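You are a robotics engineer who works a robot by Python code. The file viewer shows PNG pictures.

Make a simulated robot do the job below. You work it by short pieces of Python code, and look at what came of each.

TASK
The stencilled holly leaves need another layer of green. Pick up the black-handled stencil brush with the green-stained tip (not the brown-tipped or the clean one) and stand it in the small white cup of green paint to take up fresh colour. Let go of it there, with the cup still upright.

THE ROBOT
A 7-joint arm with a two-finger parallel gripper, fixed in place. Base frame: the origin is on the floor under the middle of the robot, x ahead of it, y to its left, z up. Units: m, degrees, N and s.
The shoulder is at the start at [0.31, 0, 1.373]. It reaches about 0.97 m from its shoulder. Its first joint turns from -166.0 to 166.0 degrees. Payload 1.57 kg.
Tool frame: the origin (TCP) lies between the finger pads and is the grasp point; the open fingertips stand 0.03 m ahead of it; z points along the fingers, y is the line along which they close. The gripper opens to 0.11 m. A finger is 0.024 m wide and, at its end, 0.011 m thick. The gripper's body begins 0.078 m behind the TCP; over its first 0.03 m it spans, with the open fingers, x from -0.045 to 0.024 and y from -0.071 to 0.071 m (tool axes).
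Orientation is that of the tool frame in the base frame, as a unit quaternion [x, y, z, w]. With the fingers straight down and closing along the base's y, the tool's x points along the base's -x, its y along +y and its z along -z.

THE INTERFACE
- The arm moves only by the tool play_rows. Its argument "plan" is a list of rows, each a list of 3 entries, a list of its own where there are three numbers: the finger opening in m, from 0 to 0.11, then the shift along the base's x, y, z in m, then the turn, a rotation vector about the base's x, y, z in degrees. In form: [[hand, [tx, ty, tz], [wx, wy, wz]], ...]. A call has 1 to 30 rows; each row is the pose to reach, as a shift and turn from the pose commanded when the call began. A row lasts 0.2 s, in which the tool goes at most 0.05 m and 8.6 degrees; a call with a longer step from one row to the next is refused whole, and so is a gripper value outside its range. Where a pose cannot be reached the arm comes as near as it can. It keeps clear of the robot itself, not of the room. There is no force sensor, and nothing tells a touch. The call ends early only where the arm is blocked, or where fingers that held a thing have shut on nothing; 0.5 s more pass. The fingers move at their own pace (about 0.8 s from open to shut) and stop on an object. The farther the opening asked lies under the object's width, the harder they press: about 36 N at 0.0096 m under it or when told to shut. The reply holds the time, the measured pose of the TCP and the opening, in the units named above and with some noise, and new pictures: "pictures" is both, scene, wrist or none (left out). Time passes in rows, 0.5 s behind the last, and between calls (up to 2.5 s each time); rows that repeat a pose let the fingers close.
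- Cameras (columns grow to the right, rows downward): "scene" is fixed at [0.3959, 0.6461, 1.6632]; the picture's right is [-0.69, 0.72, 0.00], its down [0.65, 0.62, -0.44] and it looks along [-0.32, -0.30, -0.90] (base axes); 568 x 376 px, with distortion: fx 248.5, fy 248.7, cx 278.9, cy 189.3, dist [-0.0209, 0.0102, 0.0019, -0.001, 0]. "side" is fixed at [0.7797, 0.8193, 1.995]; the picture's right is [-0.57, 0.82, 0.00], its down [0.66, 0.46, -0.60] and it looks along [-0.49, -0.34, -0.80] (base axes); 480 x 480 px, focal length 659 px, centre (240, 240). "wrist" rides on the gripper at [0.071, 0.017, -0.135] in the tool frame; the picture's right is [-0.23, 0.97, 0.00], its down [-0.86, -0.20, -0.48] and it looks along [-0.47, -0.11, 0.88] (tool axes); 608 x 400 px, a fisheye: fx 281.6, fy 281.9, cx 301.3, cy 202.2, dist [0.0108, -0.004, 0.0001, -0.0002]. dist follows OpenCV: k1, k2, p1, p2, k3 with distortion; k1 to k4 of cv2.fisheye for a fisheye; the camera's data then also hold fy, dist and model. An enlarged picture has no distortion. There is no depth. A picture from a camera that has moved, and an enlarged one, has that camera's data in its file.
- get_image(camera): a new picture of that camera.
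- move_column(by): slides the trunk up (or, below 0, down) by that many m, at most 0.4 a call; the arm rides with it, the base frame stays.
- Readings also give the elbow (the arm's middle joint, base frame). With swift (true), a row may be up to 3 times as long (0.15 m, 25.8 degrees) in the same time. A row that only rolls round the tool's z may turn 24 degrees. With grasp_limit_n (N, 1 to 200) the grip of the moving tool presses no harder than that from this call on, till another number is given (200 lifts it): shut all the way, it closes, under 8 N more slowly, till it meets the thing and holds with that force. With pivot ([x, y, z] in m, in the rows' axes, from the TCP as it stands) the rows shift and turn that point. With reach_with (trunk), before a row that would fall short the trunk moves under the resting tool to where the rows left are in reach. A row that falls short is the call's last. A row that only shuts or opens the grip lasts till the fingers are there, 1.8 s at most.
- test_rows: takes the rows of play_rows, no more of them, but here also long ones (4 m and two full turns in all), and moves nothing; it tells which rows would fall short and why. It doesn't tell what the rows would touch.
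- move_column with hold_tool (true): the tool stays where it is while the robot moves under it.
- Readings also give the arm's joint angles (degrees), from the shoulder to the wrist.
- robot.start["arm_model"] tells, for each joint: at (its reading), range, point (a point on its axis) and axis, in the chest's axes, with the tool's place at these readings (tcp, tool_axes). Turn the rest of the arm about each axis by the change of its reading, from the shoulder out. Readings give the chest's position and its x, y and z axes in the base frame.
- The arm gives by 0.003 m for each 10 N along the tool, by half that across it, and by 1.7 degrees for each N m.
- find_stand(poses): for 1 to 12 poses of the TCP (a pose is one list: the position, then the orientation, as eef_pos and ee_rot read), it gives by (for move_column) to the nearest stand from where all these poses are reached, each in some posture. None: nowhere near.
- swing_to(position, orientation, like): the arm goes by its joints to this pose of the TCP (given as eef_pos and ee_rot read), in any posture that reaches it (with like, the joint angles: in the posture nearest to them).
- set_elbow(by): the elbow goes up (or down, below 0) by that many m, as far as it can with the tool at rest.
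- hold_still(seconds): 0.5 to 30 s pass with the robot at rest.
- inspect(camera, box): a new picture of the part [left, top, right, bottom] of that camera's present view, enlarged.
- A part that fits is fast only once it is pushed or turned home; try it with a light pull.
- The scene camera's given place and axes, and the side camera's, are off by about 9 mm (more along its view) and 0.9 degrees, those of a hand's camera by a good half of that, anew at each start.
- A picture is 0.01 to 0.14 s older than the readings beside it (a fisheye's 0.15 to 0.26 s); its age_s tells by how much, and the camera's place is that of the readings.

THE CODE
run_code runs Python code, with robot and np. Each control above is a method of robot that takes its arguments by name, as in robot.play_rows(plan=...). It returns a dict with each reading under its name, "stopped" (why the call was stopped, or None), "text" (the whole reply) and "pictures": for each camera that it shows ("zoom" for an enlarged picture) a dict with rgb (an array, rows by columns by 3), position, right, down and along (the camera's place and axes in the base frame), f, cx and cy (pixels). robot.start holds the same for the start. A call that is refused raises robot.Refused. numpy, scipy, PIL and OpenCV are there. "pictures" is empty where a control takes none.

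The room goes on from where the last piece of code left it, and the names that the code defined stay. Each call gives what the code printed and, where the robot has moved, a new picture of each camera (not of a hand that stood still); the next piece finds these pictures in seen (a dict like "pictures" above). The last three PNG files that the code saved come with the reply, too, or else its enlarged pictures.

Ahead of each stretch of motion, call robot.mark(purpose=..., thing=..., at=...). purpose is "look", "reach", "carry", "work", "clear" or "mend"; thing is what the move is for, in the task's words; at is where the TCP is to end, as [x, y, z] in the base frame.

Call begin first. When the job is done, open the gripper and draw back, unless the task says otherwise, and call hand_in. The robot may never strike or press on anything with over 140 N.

Request:
begin()

```text
The code runs in /workdir/runs/start0.
time: 0.0
eef_pos: [0.1751, 0.368, 1.1996]
ee_rot: [0.0, 1.0, -0.001, -0.001]
width: 0.11
joint angles: [-55.7, 81.8, -72.2, 126.0, -86.2, 109.2, 1.0]
elbow: [0.4948, 0.3357, 1.3295]
trunk travel left (down, up): [-0.548, 0.062]
chest position: [0.3101, 0.0025, 1.3714]
chest axes: [[1.0, -0.0004, -0.0003], [0.0004, 1.0, -0.0011], [0.0003, 0.0011, 1.0]]
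at 0 s; pictures: scene, wrist, side
```

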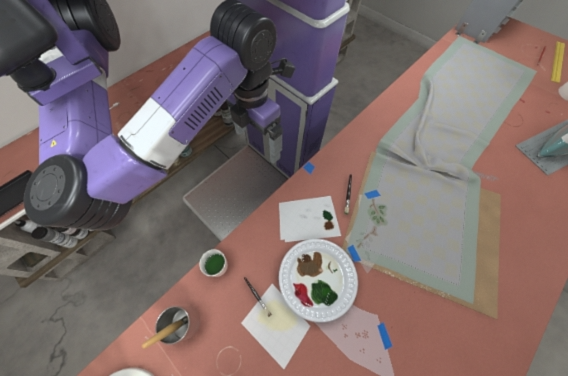

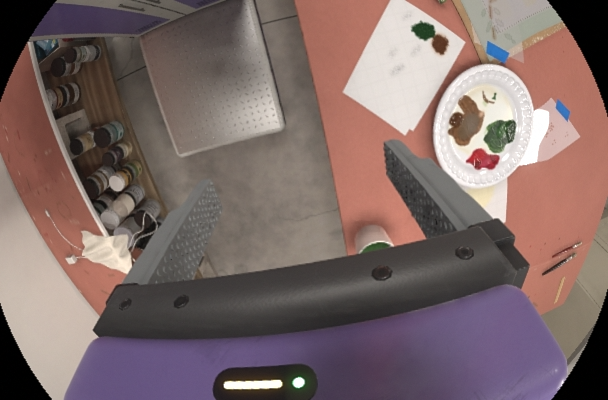

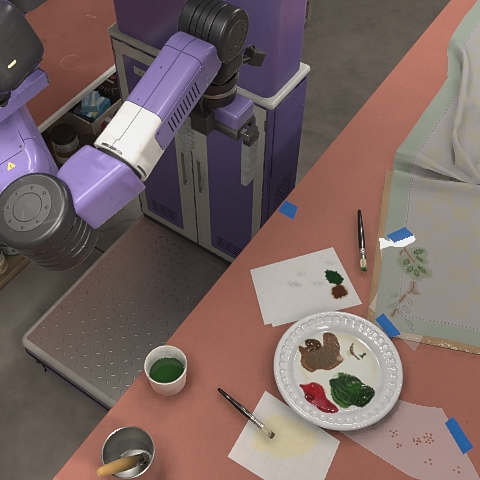

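```python
from PIL import Image
import json
print({k:(v if k!='pictures' else None) for k,v in robot.start.items()})
z1=robot.inspect(camera="side", box=[320,200,400,280])
z2=robot.inspect(camera="side", box=[205,375,285,455])
z3=robot.inspect(camera="side", box=[85,330,205,480])
for i,z in enumerate([z1,z2,z3]):
    Image.fromarray(z['pictures']['zoom']['rgb']).save(f'z{i}.png')
    print({k:v for k,v in z['pictures']['zoom'].items() if k!='rgb'}, z['pictures']['zoom']['rgb'].shape)
```

```text
{'stopped': None, 'text': 'time: 0.0\neef_pos: [0.1751, 0.368, 1.1996]\nee_rot: [0.0, 1.0, -0.001, -0.001]\nwidth: 0.11\njoint angles: [-55.7, 81.8, -72.2, 126.0, -86.2, 109.2, 1.0]\nelbow: [0.4948, 0.3357, 1.3295]\ntrunk travel left (down, up): [-0.548, 0.062]\nchest position: [0.3101, 0.0025, 1.3714]\nchest axes: [[1.0, -0.0004, -0.0003], [0.0004, 1.0, -0.0011], [0.0003, 0.0011, 1.0]]', 'time': 0.0, 'eef_pos': [0.1751, 0.368, 1.1996], 'ee_rot': [0.0, 1.0, -0.001, -0.001], 'width': 0.11, 'joint angles': [-55.7, 81.8, -72.2, 126.0, -86.2, 109.2, 1.0], 'elbow': [0.4948, 0.3357, 1.3295], 'trunk travel left (down, up)': [-0.548, 0.062], 'chest position': [0.3101, 0.0025, 1.3714], 'chest axes': [[1.0, -0.0004, -0.0003], [0.0004, 1.0, -0.0011], [0.0003, 0.0011, 1.0]], 'pictures': None, 'arm_model': {'at': [-55.69, 81.8, -72.22, 125.96, -86.24, 109.15, 0.98], 'range': [[-164.0, 164.0], [-84.0, 124.0], [-147.0, 147.0], [2.0, 147.0], [-164.0, 164.0], [-115.0, 115.0], [-172.0, 172.0]], 'point': [[-0.0004, -0.0017, 0.1009], [-0.0004, -0.0016, 0.0009], [0.0635, 0.0921, -0.0154], [0.1835, 0.3322, -0.0417], [0.0814, 0.3684, -0.0037], [-0.1359, 0.3645, 0.0718], [-0.1359, 0.3646, 0.0018]], 'axis': [[0.0003, 0.0011, -1.0], [0.826, -0.5637, -0.0004], [0.558, 0.8177, -0.1416], [0.3285, -0.0609, 0.9425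], [-0.9445, -0.0168, 0.3281], [0.0174, -0.9998, -0.0012], [-0.0001, 0.0012, -1.0]], 'slides': [False, False, False, False, False, False, False], 'tcp': [-0.1359, 0.3648, -0.1712], 'tool_axes': [[-1.0, -0.0004, 0.0001], [-0.0004, 1.0, 0.0012], [-0.0001, 0.0012, -1.0]]}}
{'position': array([0.7797, 0.8193, 1.995 ]), 'right': array([-0.5723,  0.82  ,  0.    ]), 'down': array([ 0.6586,  0.4596, -0.5959]), 'along': array([-0.4886, -0.341 , -0.8031]), 'f': 3956.4, 'cx': -480.0, 'cy': 240.0, 'age_s': 0.047} (480, 480, 3)
{'position': array([0.7797, 0.8193, 1.995 ]), 'right': array([-0.5723,  0.82  ,  0.    ]), 'down': array([ 0.6586,  0.4596, -0.5959]), 'along': array([-0.4886, -0.341 , -0.8031]), 'f': 3956.4, 'cx': 210.0, 'cy': -810.0, 'age_s': 0.047} (480, 480, 3)
{'position': array([0.7797, 0.8193, 1.995 ]), 'right': array([-0.5723,  0.82  ,  0.    ]), 'down': array([ 0.6586,  0.4596, -0.5959]), 'along': array([-0.4886, -0.341 , -0.8031]), 'f': 2110.1, 'cx': 544.0, 'cy': -288.0, 'age_s': 0.047} (480, 480, 3)
at 0 s; pictures: z0.png, z1.png, z2.png
```

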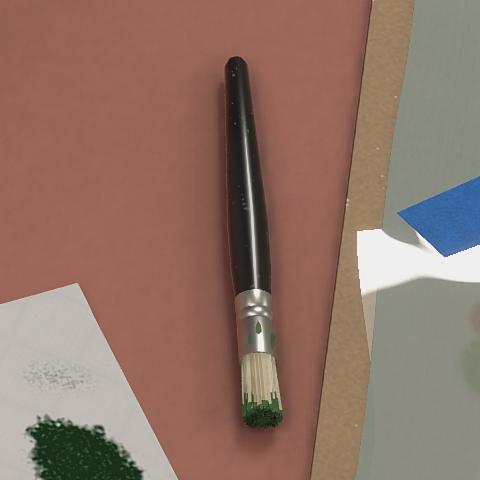

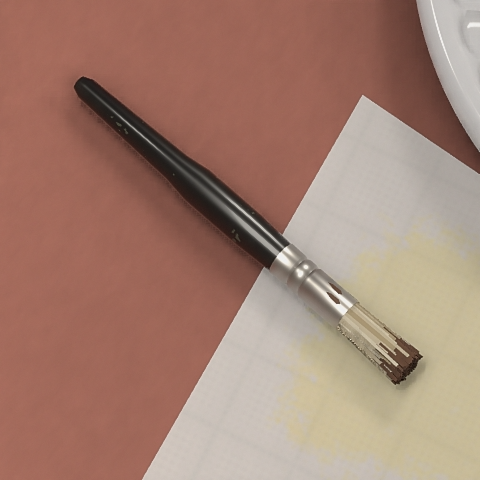

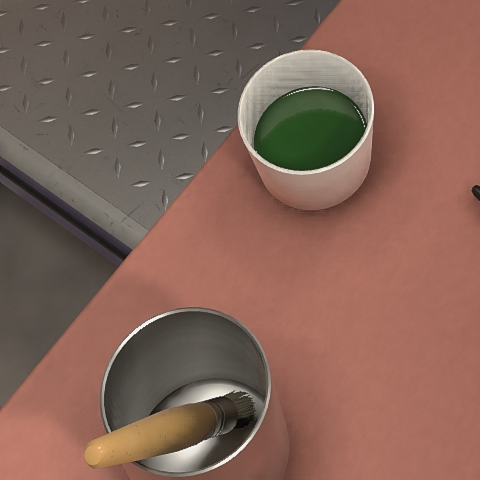

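```python
Z={}
Z['side_b']=z1['pictures']['zoom']; Z['side_br']=z2['pictures']['zoom']
def insp(name,cam,box):
    z=robot.inspect(camera=cam, box=box)['pictures']['zoom']
    Z[name]=z
    Image.fromarray(z['rgb']).save(f'{name}.png')
    print(name,{k:v for k,v in z.items() if k!='rgb'}, z['rgb'].shape)
    return z
insp('scene_b','scene',[318,165,378,225])
insp('scene_c','scene',[183,233,243,293])
insp('side_c','side',[126,330,206,410])
for k,v in robot.start['pictures'].items(): print(k,{a:b for a,b in v.items() if a!='rgb'})
```

```text
scene_b {'position': array([0.3959, 0.6461, 1.6632]), 'right': array([-0.6895,  0.7243,  0.    ]), 'down': array([ 0.6507,  0.6195, -0.439 ]), 'along': array([-0.3179, -0.3027, -0.8985]), 'f': 1554.6, 'cx': -150.1, 'cy': 152.8, 'age_s': 0.024} (377, 568, 3)
scene_c {'position': array([0.3959, 0.6461, 1.6632]), 'right': array([-0.6895,  0.7243,  0.    ]), 'down': array([ 0.6507,  0.6195, -0.439 ]), 'along': array([-0.3179, -0.3027, -0.8985]), 'f': 1554.6, 'cx': 696.8, 'cy': -273.2, 'age_s': 0.024} (377, 568, 3)
side_c {'position': array([0.7797, 0.8193, 1.995 ]), 'right': array([-0.5723,  0.82  ,  0.    ]), 'down': array([ 0.6586,  0.4596, -0.5959]), 'along': array([-0.4886, -0.341 , -0.8031]), 'f': 3956.4, 'cx': 684.0, 'cy': -540.0, 'age_s': 0.047} (480, 480, 3)
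scene {'position': array([0.3959, 0.6461, 1.6632]), 'right': array([-0.6895,  0.7243,  0.    ]), 'down': array([ 0.6507,  0.6195, -0.439 ]), 'along': array([-0.3179, -0.3027, -0.8985]), 'f': 248.5, 'cx': 278.9, 'cy': 189.3, 'fy': 248.7, 'dist': array([-0.0209,  0.0102,  0.0019, -0.001 ,  0.    ]), 'model': 'radial', 'age_s': 0.024}
wrist {'position': array([0.1025, 0.3843, 1.3328]), 'right': array([ 0.227 ,  0.9739, -0.0019]), 'down': array([ 0.8555, -0.1985,  0.4782]), 'along': array([ 0.4653, -0.1101, -0.8783]), 'f': 281.6, 'cx': 301.3, 'cy': 202.2, 'fy': 281.9, 'dist': array([ 0.0108, -0.004 ,  0.0001, -0.0002]), 'model': 'fisheye', 'age_s': 0.205}
side {'position': array([0.7797, 0.8193, 1.995 ]), 'right': array([-0.5723,  0.82  ,  0.    ]), 'down': array([ 0.6586,  0.4596, -0.5959]), 'along': array([-0.4886, -0.341 , -0.8031]), 'f': 659.4, 'cx': 240.0, 'cy': 240.0, 'age_s': 0.047}
at 0 s; pictures: scene_b.png, scene_c.png, side_c.png
```

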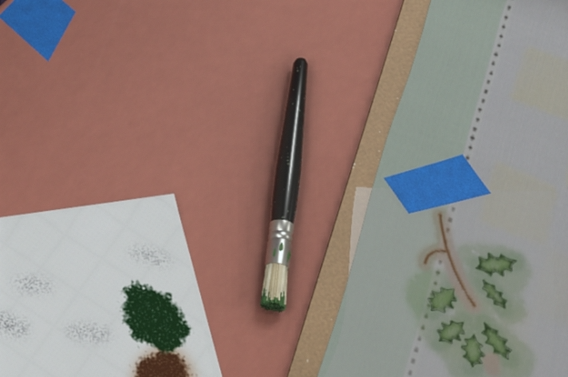

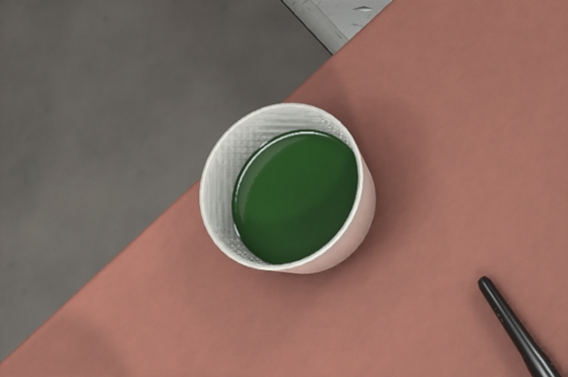

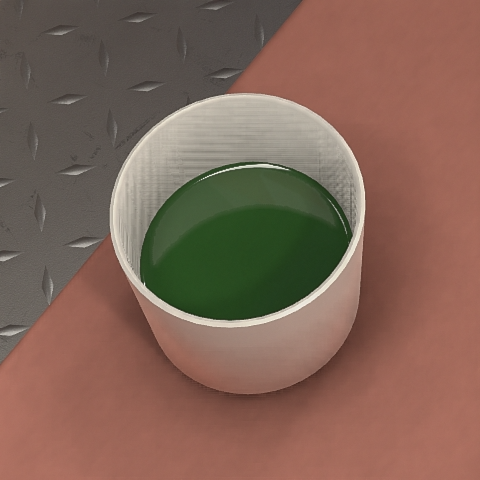

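```python
insp('wr_a','wrist',[340,0,540,140])
insp('scene_a','scene',[265,180,405,275])
insp('side_a','side',[240,200,430,390])
```

```text
wr_a {'position': array([0.1025, 0.3843, 1.3328]), 'right': array([ 0.227 ,  0.9739, -0.0019]), 'down': array([ 0.8555, -0.1985,  0.4782]), 'along': array([ 0.4653, -0.1101, -0.8783]), 'f': 444.0, 'cx': -62.7, 'cy': 637.5, 'age_s': 0.205} (608, 608, 3)
scene_a {'position': array([0.3959, 0.6461, 1.6632]), 'right': array([-0.6895,  0.7243,  0.    ]), 'down': array([ 0.6507,  0.6195, -0.439 ]), 'along': array([-0.3179, -0.3027, -0.8985]), 'f': 980.4, 'cx': 60.8, 'cy': 37.3, 'age_s': 0.024} (377, 568, 3)
side_a {'position': array([0.7797, 0.8193, 1.995 ]), 'right': array([-0.5723,  0.82  ,  0.    ]), 'down': array([ 0.6586,  0.4596, -0.5959]), 'along': array([-0.4886, -0.341 , -0.8031]), 'f': 1665.8, 'cx': 0.0, 'cy': 101.1, 'age_s': 0.047} (480, 480, 3)
at 0 s; pictures: wr_a.png, scene_a.png, side_a.png
```

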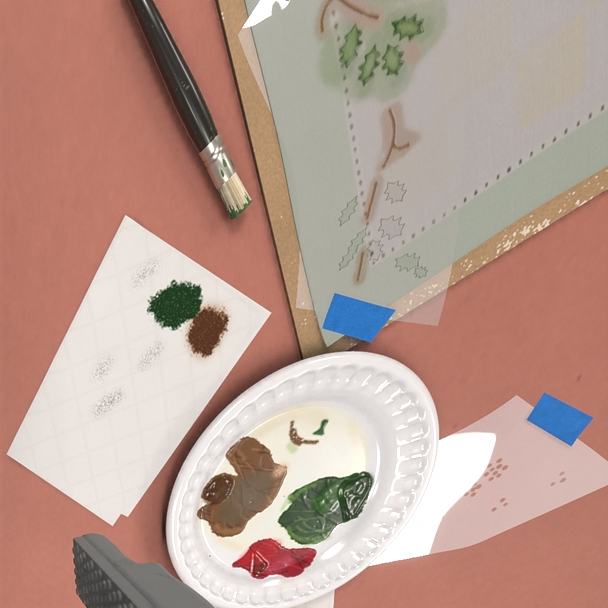

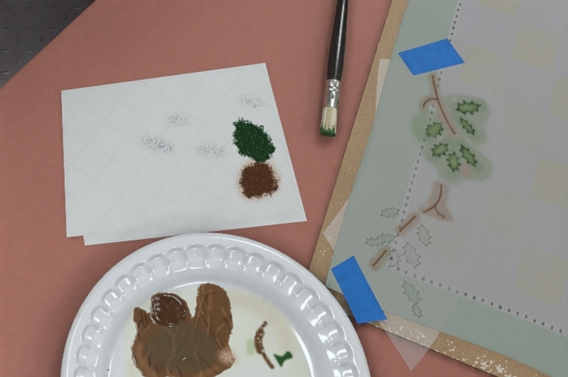

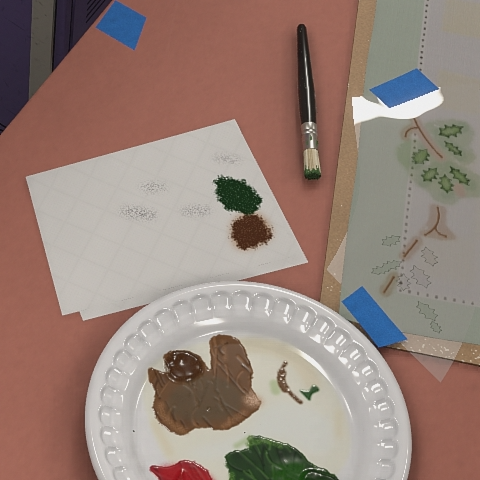

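```python
from scipy.spatial.transform import Rotation as R
from scipy.optimize import least_squares
import cv2
def ray(z,u,v):
    d=z['along']+z['right']*(u-z['cx'])/z['f']+z['down']*(v-z['cy'])/z['f']
    return np.array(z['position']),d/np.linalg.norm(d)
def tri(rays):
    A=np.zeros((3,3));b=np.zeros(3)
    for o,d in rays:
        M=np.eye(3)-np.outer(d,d);A+=M;b+=M@o
    p=np.linalg.solve(A,b)
    return p,[np.linalg.norm(np.cross(p-o,d)) for o,d in rays]
obs={
'A':{'wr_a':(125.5,215),'scene_a':(265.5,63),'side_a':(234.5,119.5)},
'B':{'wr_a':(271,313.5),'scene_a':(306.5,221),'side_a':(307.5,263)},
'C':{'wr_a':(7,454),'scene_a':(61.5,90.5),'side_a':(26,176.5)},
'D':{'wr_a':(114,526),'scene_a':(84.5,245),'side_a':(82,320)},
'T1':{'wr_a':(335,292),'scene_a':(353,255),'side_a':(361.5,286)},
'T2':{'wr_a':(395,309),'scene_a':(387,318.5),'side_a':(407,340)},
'T3':{'wr_a':(374,343),'scene_a':(358,324),'side_a':(378,347)},
'T4':{'wr_a':(322,328),'scene_a':(331,268),'side_a':(342,302)},
'S1':{'wr_a':(438,326),'scene_a':(412.5,370),'side_a':(442.5,382)},
}
for k,o in obs.items():
    p,e=tri([ray(Z[c],*uv) for c,uv in o.items()])
    print(k,p.round(4),np.round(e,4))
insp('wr_b','wrist',[440,60,608,330])
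insp('wr_c','wrist',[325,195,425,275])
insp('side_d','side',[200,300,480,480])
```

```text
A [0.0302 0.5325 0.9204] [0.0065 0.0039 0.0069]
B [0.1114 0.6412 0.9146] [0.0061 0.0029 0.0047]
C [0.165  0.4263 0.9122] [0.0084 0.0011 0.0092]
D [0.2473 0.5251 0.906 ] [0.0012 0.0038 0.0027]
T1 [0.1087 0.6836 0.9181] [0.0062 0.0035 0.0038]
T2 [0.1296 0.7309 0.9168] [0.0058 0.0033 0.003 ]
T3 [0.149  0.7171 0.9207] [0.006  0.0033 0.0035]
T4 [0.1294 0.6778 0.9188] [0.0056 0.0027 0.0036]
S1 [0.1474 0.7661 0.9176] [0.0044 0.0033 0.0015]
wr_b {'position': array([0.1025, 0.3843, 1.3328]), 'right': array([ 0.227 ,  0.9739, -0.0019]), 'down': array([ 0.8555, -0.1985,  0.4782]), 'along': array([ 0.4653, -0.1101, -0.8783]), 'f': 141.7, 'cx': 303.8, 'cy': 303.8, 'age_s': 0.205} (608, 608, 3)
wr_c {'position': array([0.1025, 0.3843, 1.3328]), 'right': array([ 0.227 ,  0.9739, -0.0019]), 'down': array([ 0.8555, -0.1985,  0.4782]), 'along': array([ 0.4653, -0.1101, -0.8783]), 'f': 1535.7, 'cx': -129.6, 'cy': 107.8, 'age_s': 0.205} (608, 608, 3)
side_d {'position': array([0.7797, 0.8193, 1.995 ]), 'right': array([-0.5723,  0.82  ,  0.    ]), 'down': array([ 0.6586,  0.4596, -0.5959]), 'along': array([-0.4886, -0.341 , -0.8031]), 'f': 1130.4, 'cx': 68.6, 'cy': 68.6, 'age_s': 0.047} (480, 480, 3)
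at 0 s; pictures: wr_b.png, wr_c.png, side_d.png
```

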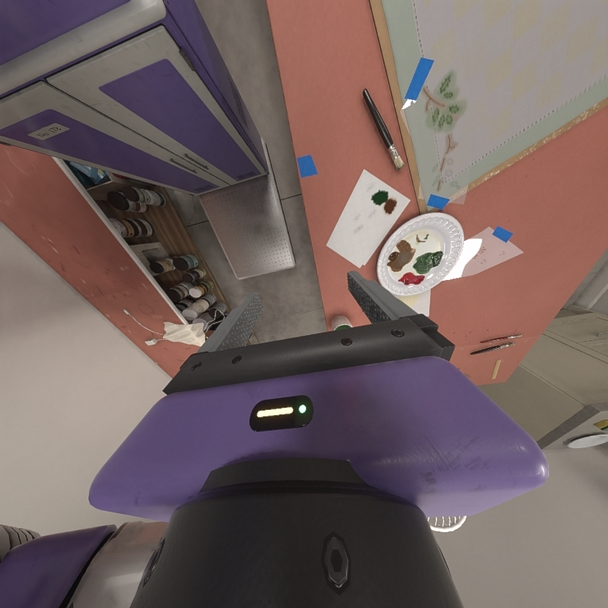

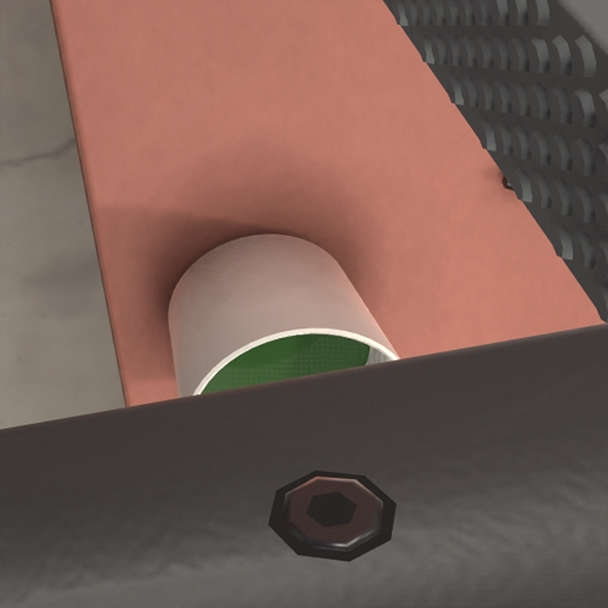

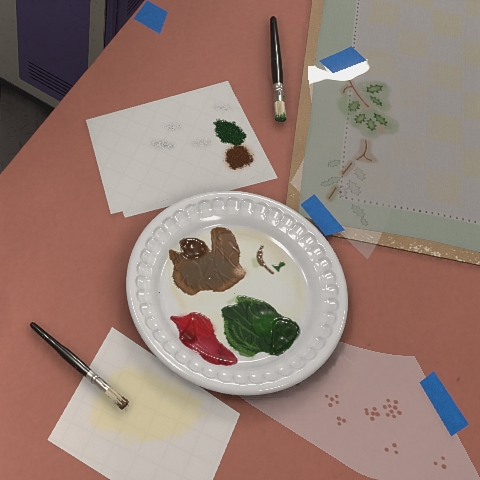

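```python
insp('side_g','side',[165,90,285,210])
insp('scene_g','scene',[215,85,305,175])
insp('wr_g','wrist',[180,110,500,290])
```

```text
side_g {'position': array([0.7797, 0.8193, 1.995 ]), 'right': array([-0.5723,  0.82  ,  0.    ]), 'down': array([ 0.6586,  0.4596, -0.5959]), 'along': array([-0.4886, -0.341 , -0.8031]), 'f': 2637.6, 'cx': 300.0, 'cy': 600.0, 'age_s': 0.047} (480, 480, 3)
scene_g {'position': array([0.3959, 0.6461, 1.6632]), 'right': array([-0.6895,  0.7243,  0.    ]), 'down': array([ 0.6507,  0.6195, -0.439 ]), 'along': array([-0.3179, -0.3027, -0.8985]), 'f': 1032.6, 'cx': 362.6, 'cy': 435.9, 'age_s': 0.024} (377, 568, 3)
wr_g {'position': array([0.1025, 0.3843, 1.3328]), 'right': array([ 0.227 ,  0.9739, -0.0019]), 'down': array([ 0.8555, -0.1985,  0.4782]), 'along': array([ 0.4653, -0.1101, -0.8783]), 'f': 446.1, 'cx': 212.4, 'cy': 308.6, 'age_s': 0.205} (608, 608, 3)
at 0 s; pictures: side_g.png, scene_g.png, wr_g.png
```

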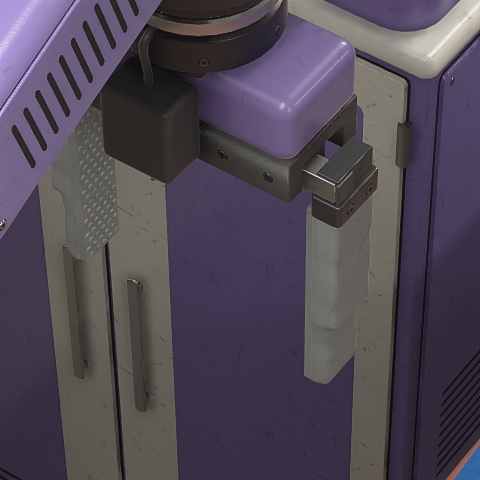

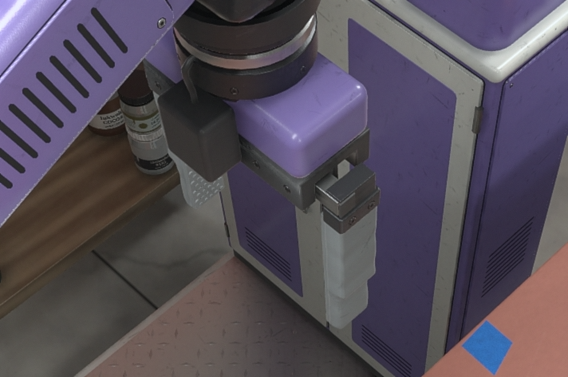

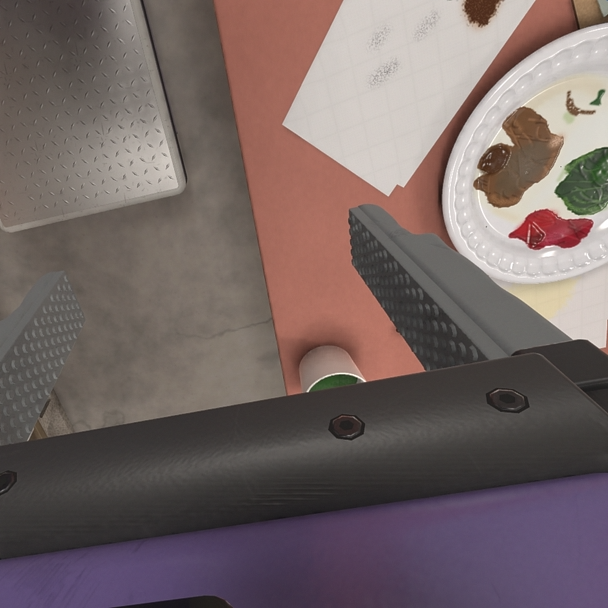

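```python
def proj(z,P):
    P=np.atleast_2d(P)-z['position']
    w=P@z['along']
    return np.c_[z['cx']+z['f']*(P@z['right'])/w, z['cy']+z['f']*(P@z['down'])/w]
p0=np.array(robot.start['eef_pos']);R0=R.from_quat(robot.start['ee_rot'])
insp('wr_fr','wrist',[365,125,435,195])
insp('wr_fl','wrist',[170,165,240,235])
def finger_pts(w):
    out=[]
    for s in (1,-1):
        out.append(np.array([[.012,s*w/2,-.05],[.012,s*w/2,.03],[-.012,s*w/2,.03],[-.012,s*w/2,-.05],[-.012,s*w/2,.03],[-.012,s*(w/2+.011),.03],[.012,s*(w/2+.011),.03],[.012,s*w/2,.03]]))
    return out
def draw(z,lines,name,scale=1,col=(0,255,255)):
    im=cv2.resize(z['rgb'],None,fx=scale,fy=scale,interpolation=cv2.INTER_CUBIC).copy()
    for L in lines:
        uv=(proj(z,L)*scale-0.5)
        cv2.polylines(im,[np.round(uv*16).astype(np.int32)],False,col,1,cv2.LINE_AA,4)
    Image.fromarray(im).save(name)
    return im
L=[p0+R0.apply(l) for l in finger_pts(.11)]
a=draw(Z['wr_fr'],L,'a.png');b=draw(Z['wr_fl'],L,'b.png')
Image.fromarray(np.hstack([b,a])).save('o1.png')
draw(Z['side_g'],L,'o2.png');draw(Z['scene_g'],L,'o3.png');
```

```text
wr_fr {'position': array([0.1025, 0.3843, 1.3328]), 'right': array([ 0.227 ,  0.9739, -0.0019]), 'down': array([ 0.8555, -0.1985,  0.4782]), 'along': array([ 0.4653, -0.1101, -0.8783]), 'f': 2047.6, 'cx': -471.2, 'cy': 641.6, 'age_s': 0.205} (608, 608, 3)
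wr_fl {'position': array([0.1025, 0.3843, 1.3328]), 'right': array([ 0.227 ,  0.9739, -0.0019]), 'down': array([ 0.8555, -0.1985,  0.4782]), 'along': array([ 0.4653, -0.1101, -0.8783]), 'f': 2140.1, 'cx': 1080.5, 'cy': 321.9, 'age_s': 0.205} (608, 608, 3)
at 0 s; pictures: o1.png, o2.png, o3.png
```

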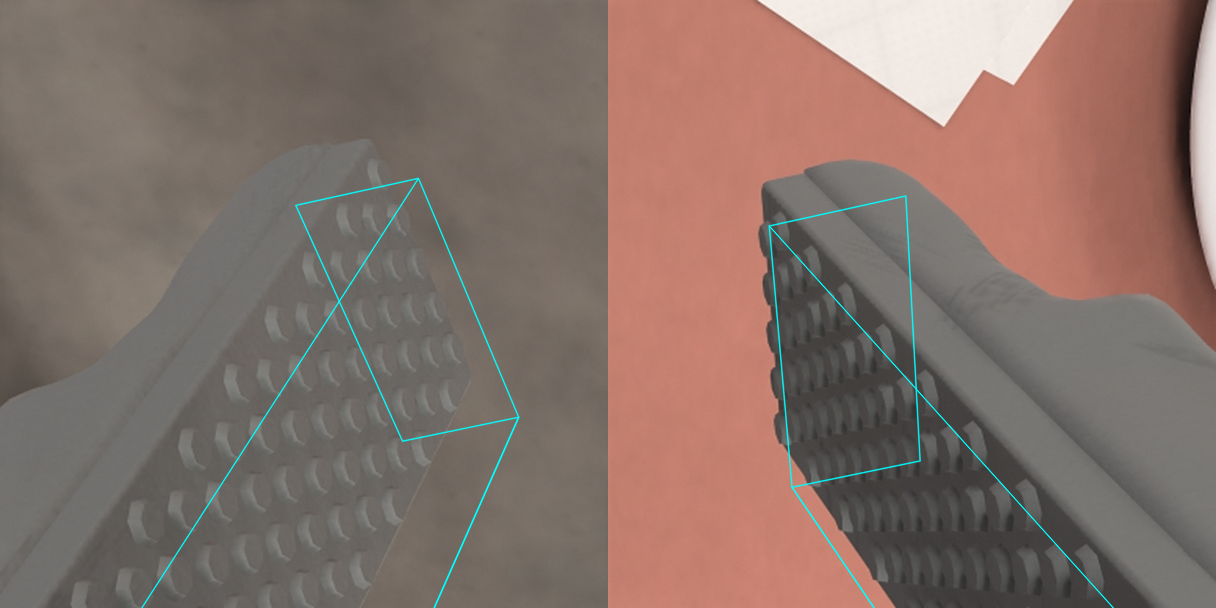

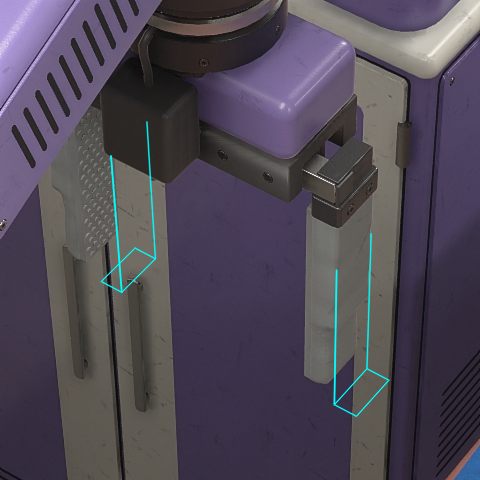

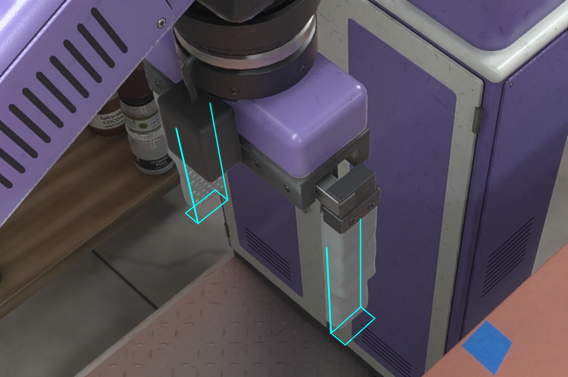

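```python
insp('wr_d','wrist',[280,0,470,60])
insp('scene_d','scene',[225,150,405,370])
insp('scene_e','scene',[125,235,315,376])
```

```text
wr_d {'position': array([0.1025, 0.3843, 1.3328]), 'right': array([ 0.227 ,  0.9739, -0.0019]), 'down': array([ 0.8555, -0.1985,  0.4782]), 'along': array([ 0.4653, -0.1101, -0.8783]), 'f': 641.0, 'cx': 58.5, 'cy': 809.6, 'age_s': 0.205} (608, 608, 3)
scene_d {'position': array([0.3959, 0.6461, 1.6632]), 'right': array([-0.6895,  0.7243,  0.    ]), 'down': array([ 0.6507,  0.6195, -0.439 ]), 'along': array([-0.3179, -0.3027, -0.8985]), 'f': 422.6, 'cx': 221.5, 'cy': 67.3, 'age_s': 0.024} (377, 568, 3)
scene_e {'position': array([0.3959, 0.6461, 1.6632]), 'right': array([-0.6895,  0.7243,  0.    ]), 'down': array([ 0.6507,  0.6195, -0.439 ]), 'along': array([-0.3179, -0.3027, -0.8985]), 'f': 659.7, 'cx': 440.7, 'cy': -121.3, 'age_s': 0.024} (377, 568, 3)
at 0 s; pictures: wr_d.png, scene_d.png, scene_e.png
```

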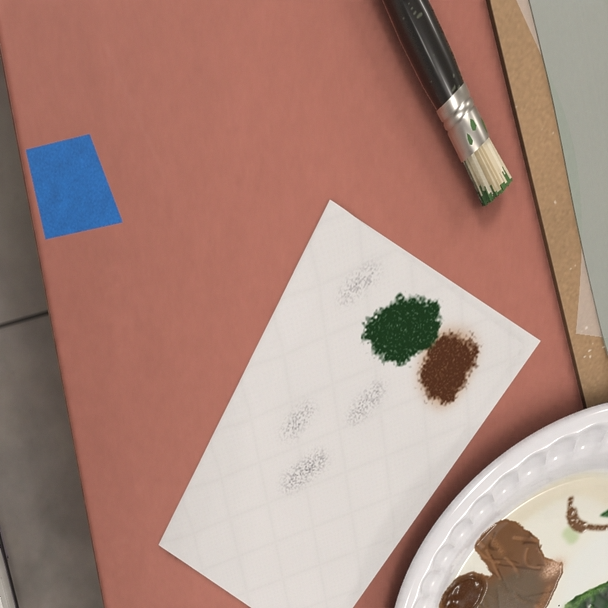

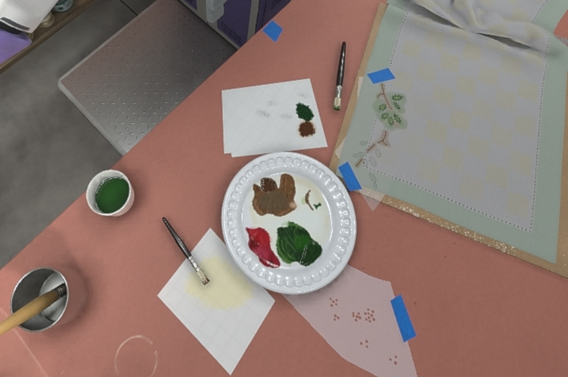

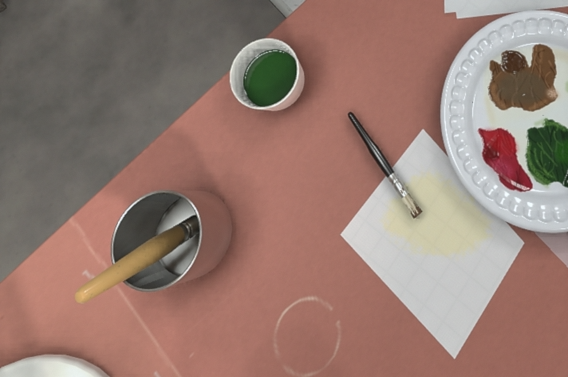

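```python
POSE={k:(p0,R0) for k in Z if k.startswith('wr')}
obs['A']['wr_d']=(330.5,200);obs['B']['wr_d']=(540.5,341.5);obs['C']['wr_d']=(159,545)
obs['A']['side_b']=(78,283);obs['A']['scene_b']=(174.5,194)
obs['E1']={'wr_d':(122,222),'side_a':(137,50.5),'scene_b':(48.5,61)}
obs['E2']={'wr_d':(89.5,134.5),'side_a':(146.5,17.5),'scene_b':(75,12)}
obs['E3']={'wr_d':(45.5,239),'side_a':(96,31.5),'scene_d':(263.3,30.3)}
obs['U1']={'wr_a':(545,391.5),'side_d':(434.5,372),'scene_d':(401,294.5)}
obs['U2']={'wr_a':(594,418),'side_d':(468,425),'scene_d':(416,337)}
obs['U3']={'wr_a':(573,446.5),'side_d':(453,436),'scene_d':(404,342)}
obs['U4']={'wr_a':(526.5,418),'side_d':(419.5,382.5),'scene_d':(389.5,299)}
obs['V1']={'side_d':(112,327),'scene_e':(423.5,129)}
obs['V2']={'side_d':(47.5,440),'scene_e':(340.5,235)}
obs['V3']={'side_d':(240,413.5),'scene_e':(524,243)}
flat={k:0.0005 for k in ['A','B','C','D','E1','E2','E3','U1','U2','U3','U4','V1','V2','V3']}
fing=[('wr_fr',(155,184),(.012,.055,.03)),('wr_fr',(174,446),(-.012,.055,.03)),('wr_fl',(370,140),(.012,-.055,.03)),('wr_fl',(470,380),(-.012,-.055,.03)),
('side_g',(87,262),(-.012,-.055,.03)),('side_g',(119,230),(.012,-.055,.03)),('side_g',(304,376),(-.012,.055,.03)),('scene_g',(193,209),(-.012,-.055,.03)),('scene_g',(326,320),(-.012,.055,.03))]
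def camof(n): return 'wrist' if n.startswith('wr') else n.split('_')[0]
CI={'scene':0,'side':1,'wrist':2}
def corr(n,X):
    z=Z[n];c=X[6*CI[camof(n)]:6*CI[camof(n)]+6]
    M=np.c_[z['right'],z['down'],z['along']]
    M2=M@R.from_rotvec(c[3:]).as_matrix()
    return dict(z,position=z['position']+M@c[:3],right=M2[:,0],down=M2[:,1],along=M2[:,2])
def BA():
    keys=list(obs)
    P0=np.array([tri([ray(Z[c],*uv) for c,uv in obs[k].items()])[0] for k in keys])
    x0=np.r_[np.zeros(18),0.915,P0.ravel()]
    def res(x):
        r=[]
        for cam,i in CI.items():
            s=0.55 if cam=='wrist' else 1
            r+=list(x[6*i:6*i+3]/(s*np.array([.005,.005,.008])))+list(x[6*i+3:6*i+6]/np.radians(s*.55))
        C={n:corr(n,x) for n in Z}
        P=x[19:].reshape(-1,3)
        for k,p in zip(keys,P):
            for c,uv in obs[k].items():
                dist=np.linalg.norm(p-C[c]['position'])
                s=np.hypot(0.7,0.0003*C[c]['f']/dist)
                r+=list((proj(C[c],p)[0]-uv)/s)
            if k in flat: r.append((p[2]-x[18]-flat[k])/0.0004)
        for c,uv,t in fing:
            pp,RR=POSE.get(c,(p0,R0))
            p=pp+RR.apply(t);dist=np.linalg.norm(p-C[c]['position'])
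            r+=list((proj(C[c],p)[0]-uv)/(0.0012*C[c]['f']/dist))
        return np.array(r)
    s=least_squares(res,x0,x_scale=0.01)
    cov=np.linalg.inv(s.jac.T@s.jac)
    print('cost',2*s.cost,len(s.fun)-len(x0),'table',s.x[18],np.sqrt(cov[18,18]))
    for cam,i in CI.items(): print(cam,(s.x[6*i:6*i+3]*1000).round(1),np.degrees(s.x[6*i+3:6*i+6]).round(2))
    return s.x,dict(zip(keys,s.x[19:].reshape(-1,3))),s
X,PTS,s=BA()
print(np.round(s.fun,1))
for k,v in PTS.items():print(k,v.round(4))
```

```text
cost 345.6188030129555 92 table 0.8998527380552399 0.002397522106902854
scene [ 3.3 -1.7 -9. ] [-0.91 -0.02 -0.36]
side [-3.  -2.3  5.3] [-0.71  0.78  0.53]
wrist [2.  0.8 7.4] [-0.39  0.44 -0.  ]
[ 0.7 -0.3 -1.1 -1.7 -0.  -0.7 -0.6 -0.5  0.7 -1.3  1.4  1.   0.7  0.3
  1.7 -1.3  1.5 -0.  -0.4 -0.1 -0.2  0.2  0.8  0.4 -1.  -0.6  0.3  1.3
 -0.3 -0.2  1.1  0.   0.   0.3 -0.1  0.6 -0.4 -0.3  0.5 -0.  -1.2  0.5
  0.9  0.8  1.6  1.  -1.4  0.2  0.7 10.6 -7.2 -6.  -1.9 -5.7 -0.1 -1.2
 -0.6  1.1  1.1 -0.2  0.7 -0.6 -0.6  0.7  0.6  0.4  0.6 -0.9 -0.5  1.
  0.4 -0.3  1.1 -0.4 -0.2 -0.1  0.4  0.9 -0.4 -0.7  0.5 -1.3 -0.4  0.8
 -1.5  0.3  0.1 -0.5 -1.7  0.7  0.5  0.2  0.2 -0.9  0.1  0.6  1.3  0.4
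 -0.   0.5  0.8  0.8  1.1 -3.  -1.7  0.5 -0.8  0.8  1.3  0.2 -1.1  0.1
 -0.7 -0.9 -0.1  1.3  1.3 -0.1  0.6 -1.7 -0.1 -0.6 -1.  -0.6  1.   0.7
  0.2  0.7 -0.2  0.9  0.2 -1.3  1.2  0.7 -0.3  0.4  0.1 -0.4 -0.2  0.
 -0.1  0.2  0.1 -0.1  0.  -0.4  0.7  0.6 -0.6  0.2 -0.4 -0.1 -0.2  0.9
 -1.7  0.5 -1.1  1.3  0.6  0.9  1.2  0.1  0.   0.   1.6  1.1  0.4  0.5]
A [0.0292 0.5439 0.9008]
B [0.1136 0.6544 0.9003]
C [0.1689 0.4363 0.9006]
D [0.2527 0.5361 0.8999]
T1 [0.1108 0.6976 0.9042]
T2 [0.1323 0.7455 0.9039]
T3 [0.1522 0.7312 0.9084]
T4 [0.1322 0.6914 0.9054]
S1 [0.1507 0.781  0.9049]
E1 [0.0143 0.4416 0.9004]
E2 [-0.0204  0.4315  0.9005]
E3 [0.0126 0.4026 0.9   ]
U1 [0.223  0.8891 0.9   ]
U2 [0.255  0.9384 0.9003]
U3 [0.275  0.9297 0.9006]
U4 [0.2415 0.8809 0.9002]
V1 [0.365  0.5968 0.9004]
V2 [0.4971 0.6074 0.9004]
V3 [0.3709 0.7485 0.9004]
at 0 s; pictures: none, as the robot has not moved
```

```python
obs['D']={'wr_a':(114,526),'scene_a':(67,237),'side_a':(62,315),'wr_fr':(336.5,126.5)}
obs['D2']={'wr_fr':(406,85.5),'scene_a':(84.5,245),'side_a':(82,320)}; flat['D2']=0.0003
X,PTS,s=BA()
print(np.abs(s.fun).max())
C={n:corr(n,X) for n in Z}
TZ=X[18]
def T(o): 
    p,e=tri([ray(C[c],*uv) for c,uv in o.items()]);return p.round(4),np.round(e,4)
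def onz(c,u,v,z):
    o,d=ray(C[c],u,v);return o+d*(z-o[2])/d[2]
print('end',T({'side_b':(235.5,62),'scene_b':(301,61),'wr_b':(365,90.5)}))
print('ferrule top',T({'side_b':(252.5,298),'scene_b':(282.5,223),'wr_d':(455,104),'wr_a':(211,148)}))
print('ferrule end',T({'side_b':(258,359),'scene_b':(277,266),'wr_d':(479,153),'wr_a':(227,181)}))
print('tip',T({'side_b':(263,417),'scene_b':(273,305),'wr_d':(497,191),'wr_a':(240,208)}))
print('wood end',T({'scene_e':(82,297),'side_br':(0,0)}))
Z['side_t']=z3['pictures']['zoom'];C['side_t']=corr('side_t',X)
print('wood end',T({'scene_e':(82,297),'side_t':(97,455)}))
# cup rim
def fit_rim(pts,x0):
    def res(x):
        return [np.linalg.norm(onz(c,u,v,x[2])[:2]-x[:2])-x[3] for c,L in pts.items() for u,v in L]
    s=least_squares(res,x0);print(s.x.round(4),np.round(s.fun*1000,1));return s.x
rim={'side_c':[(110,220),(250,93),(366,200),(232,327),(140,146),(330,122),(330,283),(140,290)],
'scene_c':[(199,198),(293,102),(363,178),(275,272),(232,125),(338,243),(222,250)],
'wr_c':[(195,394),(240,348),(315,328),(370,338),(396,357)]}
cup=fit_rim(rim,[.39,.42,.97,.035])
tin=fit_rim({'side_t':[(101,400),(192,307),(272,385),(182,477)],'scene_e':[(110.5,250),(164,191),(202,232),(148,292)]},[.55,.45,1,.04])
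def circ(c,r,n=80):
    t=np.linspace(0,2*np.pi,n);return np.c_[c[0]+r*np.cos(t),c[1]+r*np.sin(t),np.full(n,c[2])]
L=[circ(cup[:3],cup[3]),circ([cup[0],cup[1],TZ],cup[3]*.88)]
draw(C['side_c'],L,'o1.png',2);draw(C['scene_c'],L,'o2.png',2);draw(C['wr_c'],L,'o3.png');
```

```text
cost 85.89144977417759 98 table 0.9018857505549827 0.0023004183970534286
scene [ 4.3  4.2 -8. ] [-0.39 -0.03 -0.48]
side [-1.1  6.3 11. ] [-0.26  0.75  0.42]
wrist [1.3 2.2 5.2] [-0.2   0.28  0.01]
3.523914060984171
end (array([-0.0797,  0.5442,  0.9126]), array([0.0003, 0.0002, 0.0003]))
ferrule top (array([0.0082, 0.5962, 0.914 ]), array([0.0004, 0.0013, 0.001 , 0.0009]))
ferrule end (array([0.0276, 0.609 , 0.9119]), array([0.0004, 0.0004, 0.0009, 0.0008]))
tip (array([0.0438, 0.6206, 0.9079]), array([0.0002, 0.0002, 0.0005, 0.0006]))
wood end (array([0.5401, 0.5892, 1.3064]), array([0.024, 0.024]))
wood end (array([0.6499, 0.5   , 1.0443]), array([0.0004, 0.0004]))
[0.4413 0.4447 0.9621 0.0359] [-0.2 -0.1  0.1 -0.  -1.3  0.3 -0.5 -0.3  0.5  0.5 -0.5  0.6  0.7  0.6
 -0.1 -0.1  0.3  0.   0.  -0.6]
[0.5977 0.4998 1.0006 0.0397] [-0.5 -0.1  0.5  0.4  0.7  0.1 -0.3 -0.7]
at 0 s; pictures: o1.png, o2.png, o3.png
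```

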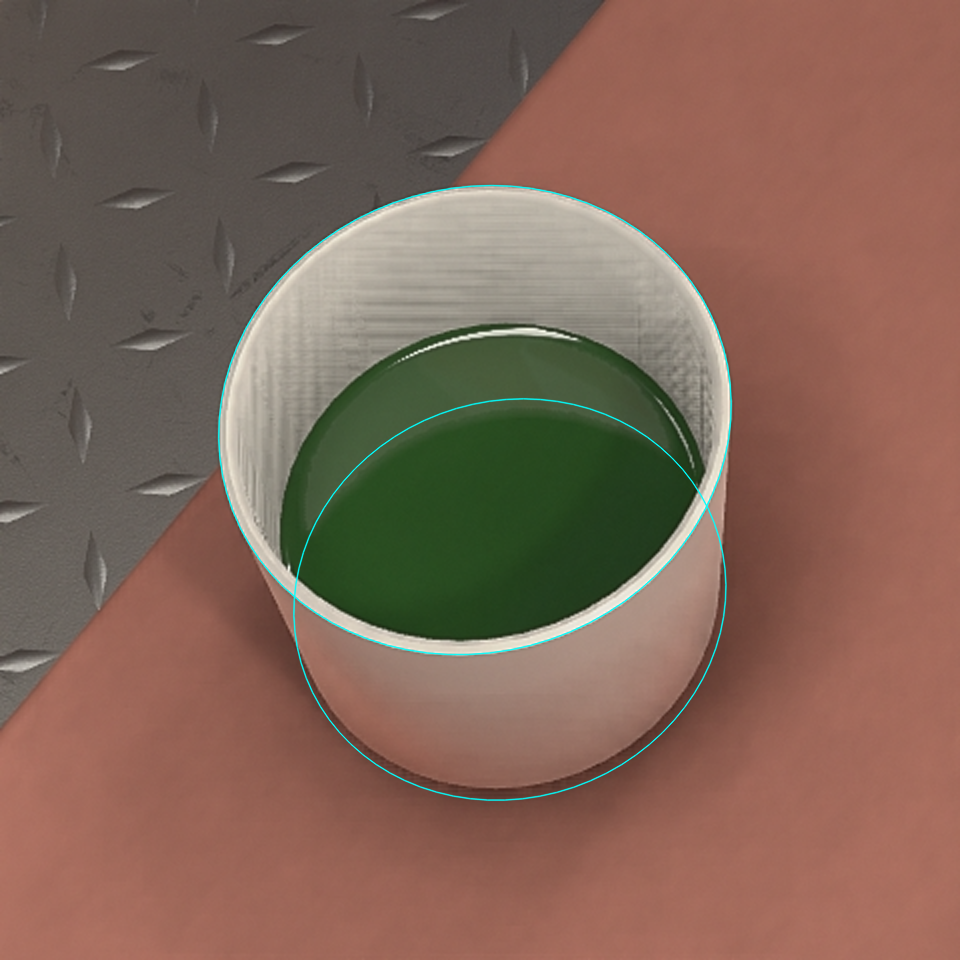

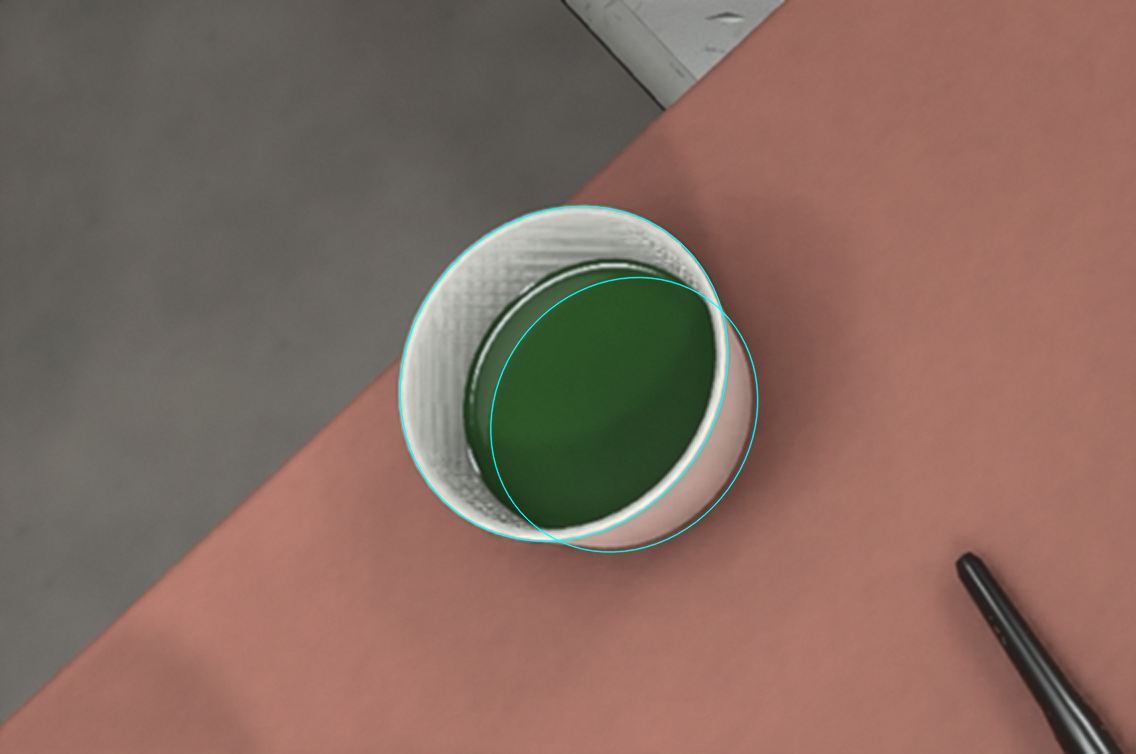

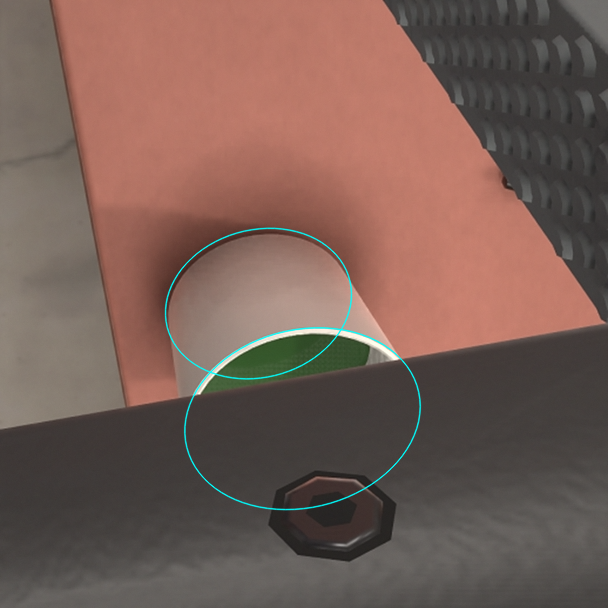

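```python
def Rtool(yaw,tilt):
    # tilt>0: fingers lean toward +d
    return R.from_euler('z',yaw,degrees=True)*R.from_euler('y',-tilt,degrees=True)*R.from_quat([0,1,0,0])
tip=np.array([0.0432,0.6196,TZ+.0072]);end=np.array([-0.083,0.544,TZ+.0072])
d=(tip-end)/np.linalg.norm(tip-end);yaw=np.degrees(np.arctan2(d[1],d[0]));print(yaw,np.linalg.norm(tip-end))
def grasp_pose(a,s_corner=.097,clear=.002):
    Rg=Rtool(yaw,a)
    c=tip-d*s_corner;c[2]=TZ+clear
    return c-Rg.apply([.012,0,.03]),Rg
cmd_p,cmd_R=p0.copy(),R0
def row(w,p,Rr): return [float(w),[float(v) for v in p-cmd_p],[float(v) for v in (Rr*cmd_R.inv()).as_rotvec(degrees=True)]]
def place_pose(pg,Rg,a,beta,yw):
    tip_t=Rg.inv().apply(tip-pg)
    Rp=Rtool(yw,a-(90-beta))
    dd=np.array([np.cos(np.radians(yw)),np.sin(np.radians(yw)),0]);b=np.radians(beta)
    off=-0.034+0.057*np.tan(b)+0.007*np.cos(b)
    tp=np.array([cup[0],cup[1],TZ+.003+.007*np.sin(b)])+dd*off
    return tp-Rp.apply(tip_t),Rp
for a in (20,25):
    pg,Rg=grasp_pose(a)
    pp,Rp=place_pose(pg,Rg,a,20,yaw)
    print(a,pg,Rg.apply([0,0,1]),pp,Rp.apply([0,0,1]))
    rows=[row(.04,pg+[0,0,.06],Rg),row(.04,pg,Rg),row(.0,pg+[0,0,.1],Rg),row(0,pp+[0,0,.1],Rp),row(0,pp,Rp)]
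    print(robot.test_rows(plan=rows)['text'])
    print(robot.find_stand(poses=[list(pg)+list(Rg.as_quat()),list(pp)+list(Rp.as_quat())])['text'])
```

```text
30.92368021812917 0.14711152232235244
20 [-0.03914037  0.57027407  0.93618077] [ 0.29340286  0.17576273 -0.93969262] [0.42926522 0.43744342 1.00674267] [-0.65715321 -0.39366706 -0.64278761]
every row is in reach
by: -0.2
25 [-0.04155828  0.56882562  0.9361464 ] [ 0.36254417  0.21718177 -0.90630779] [0.42841054 0.43693143 1.00937949] [-0.60659338 -0.36337924 -0.70710678]
every row is in reach
by: -0.2
at 0 s; pictures: scene, wrist, side
```

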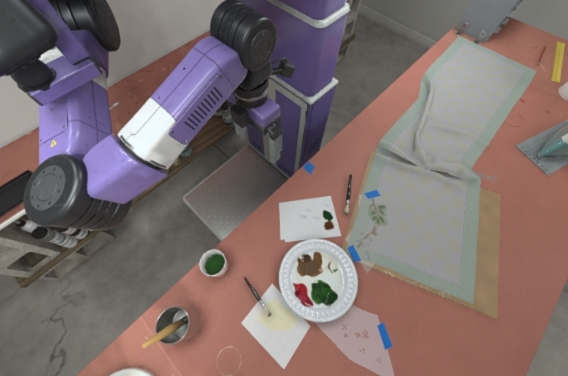

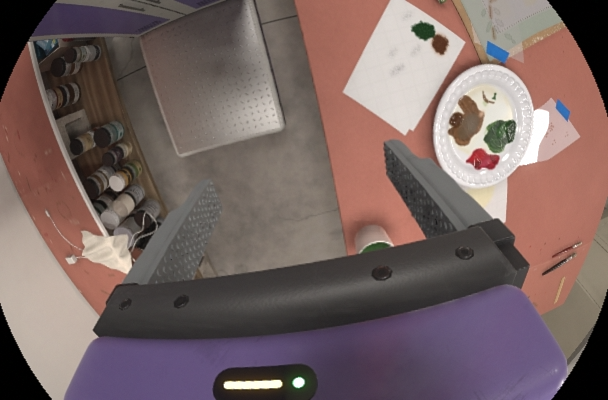

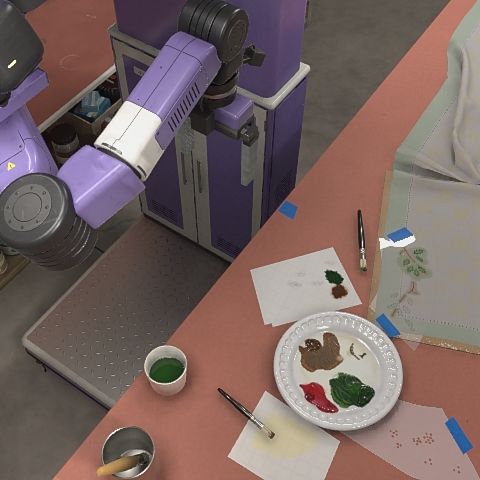

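```python
from scipy.spatial.transform import Slerp
from scipy.special import comb
def bez(P,t):
    P=np.array(P);n=len(P)-1
    return sum(comb(n,i)*(1-t)[:,None]**(n-i)*t[:,None]**i*P[i] for i in range(n+1))
def path(ctrl,R1,w0,w1,n,rot_span=(0,1),w_span=(0,1)):
    t=np.linspace(0,1,400);B=bez([cmd_p]+list(ctrl),t)
    s=np.r_[0,np.cumsum(np.linalg.norm(np.diff(B,axis=0),axis=1))];s/=s[-1]
    k=(np.arange(n)+.5)/n;v=np.minimum(1,np.minimum(k,1-k)/.25);u=np.cumsum(v)/v.sum()
    sl=Slerp([0,1],R.concatenate([cmd_R,R1]))
    out=[]
    for ui in u:
        p=np.array([np.interp(ui,s,B[:,j]) for j in range(3)])
        fr=np.clip((ui-rot_span[0])/(rot_span[1]-rot_span[0]),0,1);fw=np.clip((ui-w_span[0])/(w_span[1]-w_span[0]),0,1)
        out.append((w0+(w1-w0)*fw,p,sl(fr)))
    return out
def steps(W):
    ps=[cmd_p]+[w[1] for w in W];Rs=[cmd_R]+[w[2] for w in W]
    return max(np.linalg.norm(np.diff(ps,axis=0),axis=1)),max(np.degrees((b*a.inv()).magnitude()) for a,b in zip(Rs,Rs[1:]))
def play(W,**kw):
    global cmd_p,cmd_R,last
    last=robot.play_rows(plan=[row(*w) for w in W],**kw)
    cmd_p,cmd_R=W[-1][1].copy(),W[-1][2]
    print(last['text']);print('stopped',last['stopped'],'err',(np.array(last['eef_pos'])-cmd_p).round(4),(R.from_quat(last['ee_rot'])*cmd_R.inv()).as_rotvec(degrees=True).round(2))
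    return last
A=20
pg,Rg=grasp_pose(A)
for off in ([0,0,-.01],[-.007,.007,-.005],[-.012,.012,-.005]):
    print(off,robot.test_rows(plan=[row(.04,pg+[0,0,.06],Rg),row(.04,pg+off,Rg)])['text'])
zt=Rg.apply([0,0,1])
pre=pg+np.array([0,0,.06])
W=path([pre+[0.02,-0.02,.12],pre],Rg,.11,.04,14,rot_span=(0,.95),w_span=(0.1,.8))
print(steps(W),robot.test_rows(plan=[row(*w) for w in W])['text'])
print('board edge',onz('wr_d',487,0,TZ),onz('wr_d',584,400,TZ))
```

```text
[0, 0, -0.01] every row is in reach
[-0.007, 0.007, -0.005] every row is in reach
[-0.012, 0.012, -0.005] every row is in reach
(np.float64(0.035194533908246596), np.float64(3.6615767574590157)) every row is in reach
board edge [-0.02503132  0.61396733  0.90188575] [0.14627568 0.68089066 0.90188575]
at 0 s; pictures: scene, wrist, side
```

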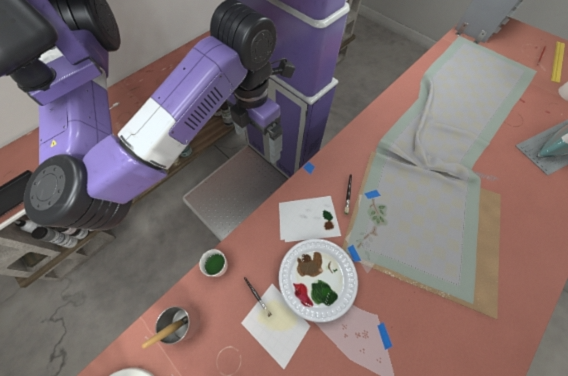

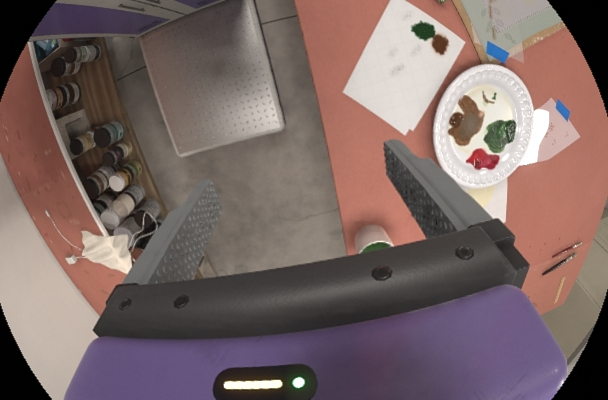

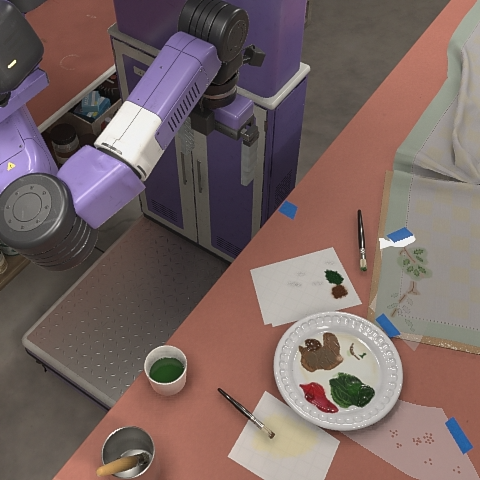

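```python
pre=pg+np.array([0,0,.05])
W=path([pre+[0.02,-0.02,.12],pre],Rg,.11,.032,14,rot_span=(0,.95),w_span=(0.1,.8))
robot.mark(purpose="reach",thing="black-handled stencil brush with the green-stained tip",at=[float(v) for v in pg])
r=play(W,pictures="none")
def meas(r): return np.array(r['eef_pos']),R.from_quat(r['ee_rot'])
```

```text
time: 4.0
eef_pos: [-0.0391, 0.5682, 0.989]
ee_rot: [-0.262, 0.949, 0.049, 0.168]
width: 0.0309
joint angles: [-105.7, 78.9, -97.4, 48.3, -110.3, 88.6, -53.6]
elbow: [0.1736, 0.3495, 1.2945]
joints allow a turn about the tool's z of: [230.0, -120.0]
trunk travel left (down, up): [-0.548, 0.062]
chest position: [0.3097, 0.0015, 1.3722]
chest axes: [[1.0, 0.0, 0.0], [0.0, 1.0, -0.0013], [0.0, 0.0013, 1.0]]
stopped None err [ 0.     -0.0021  0.0028] [ 0.32  0.01 -0.01]
at 4 s; pictures: scene, wrist, side
```

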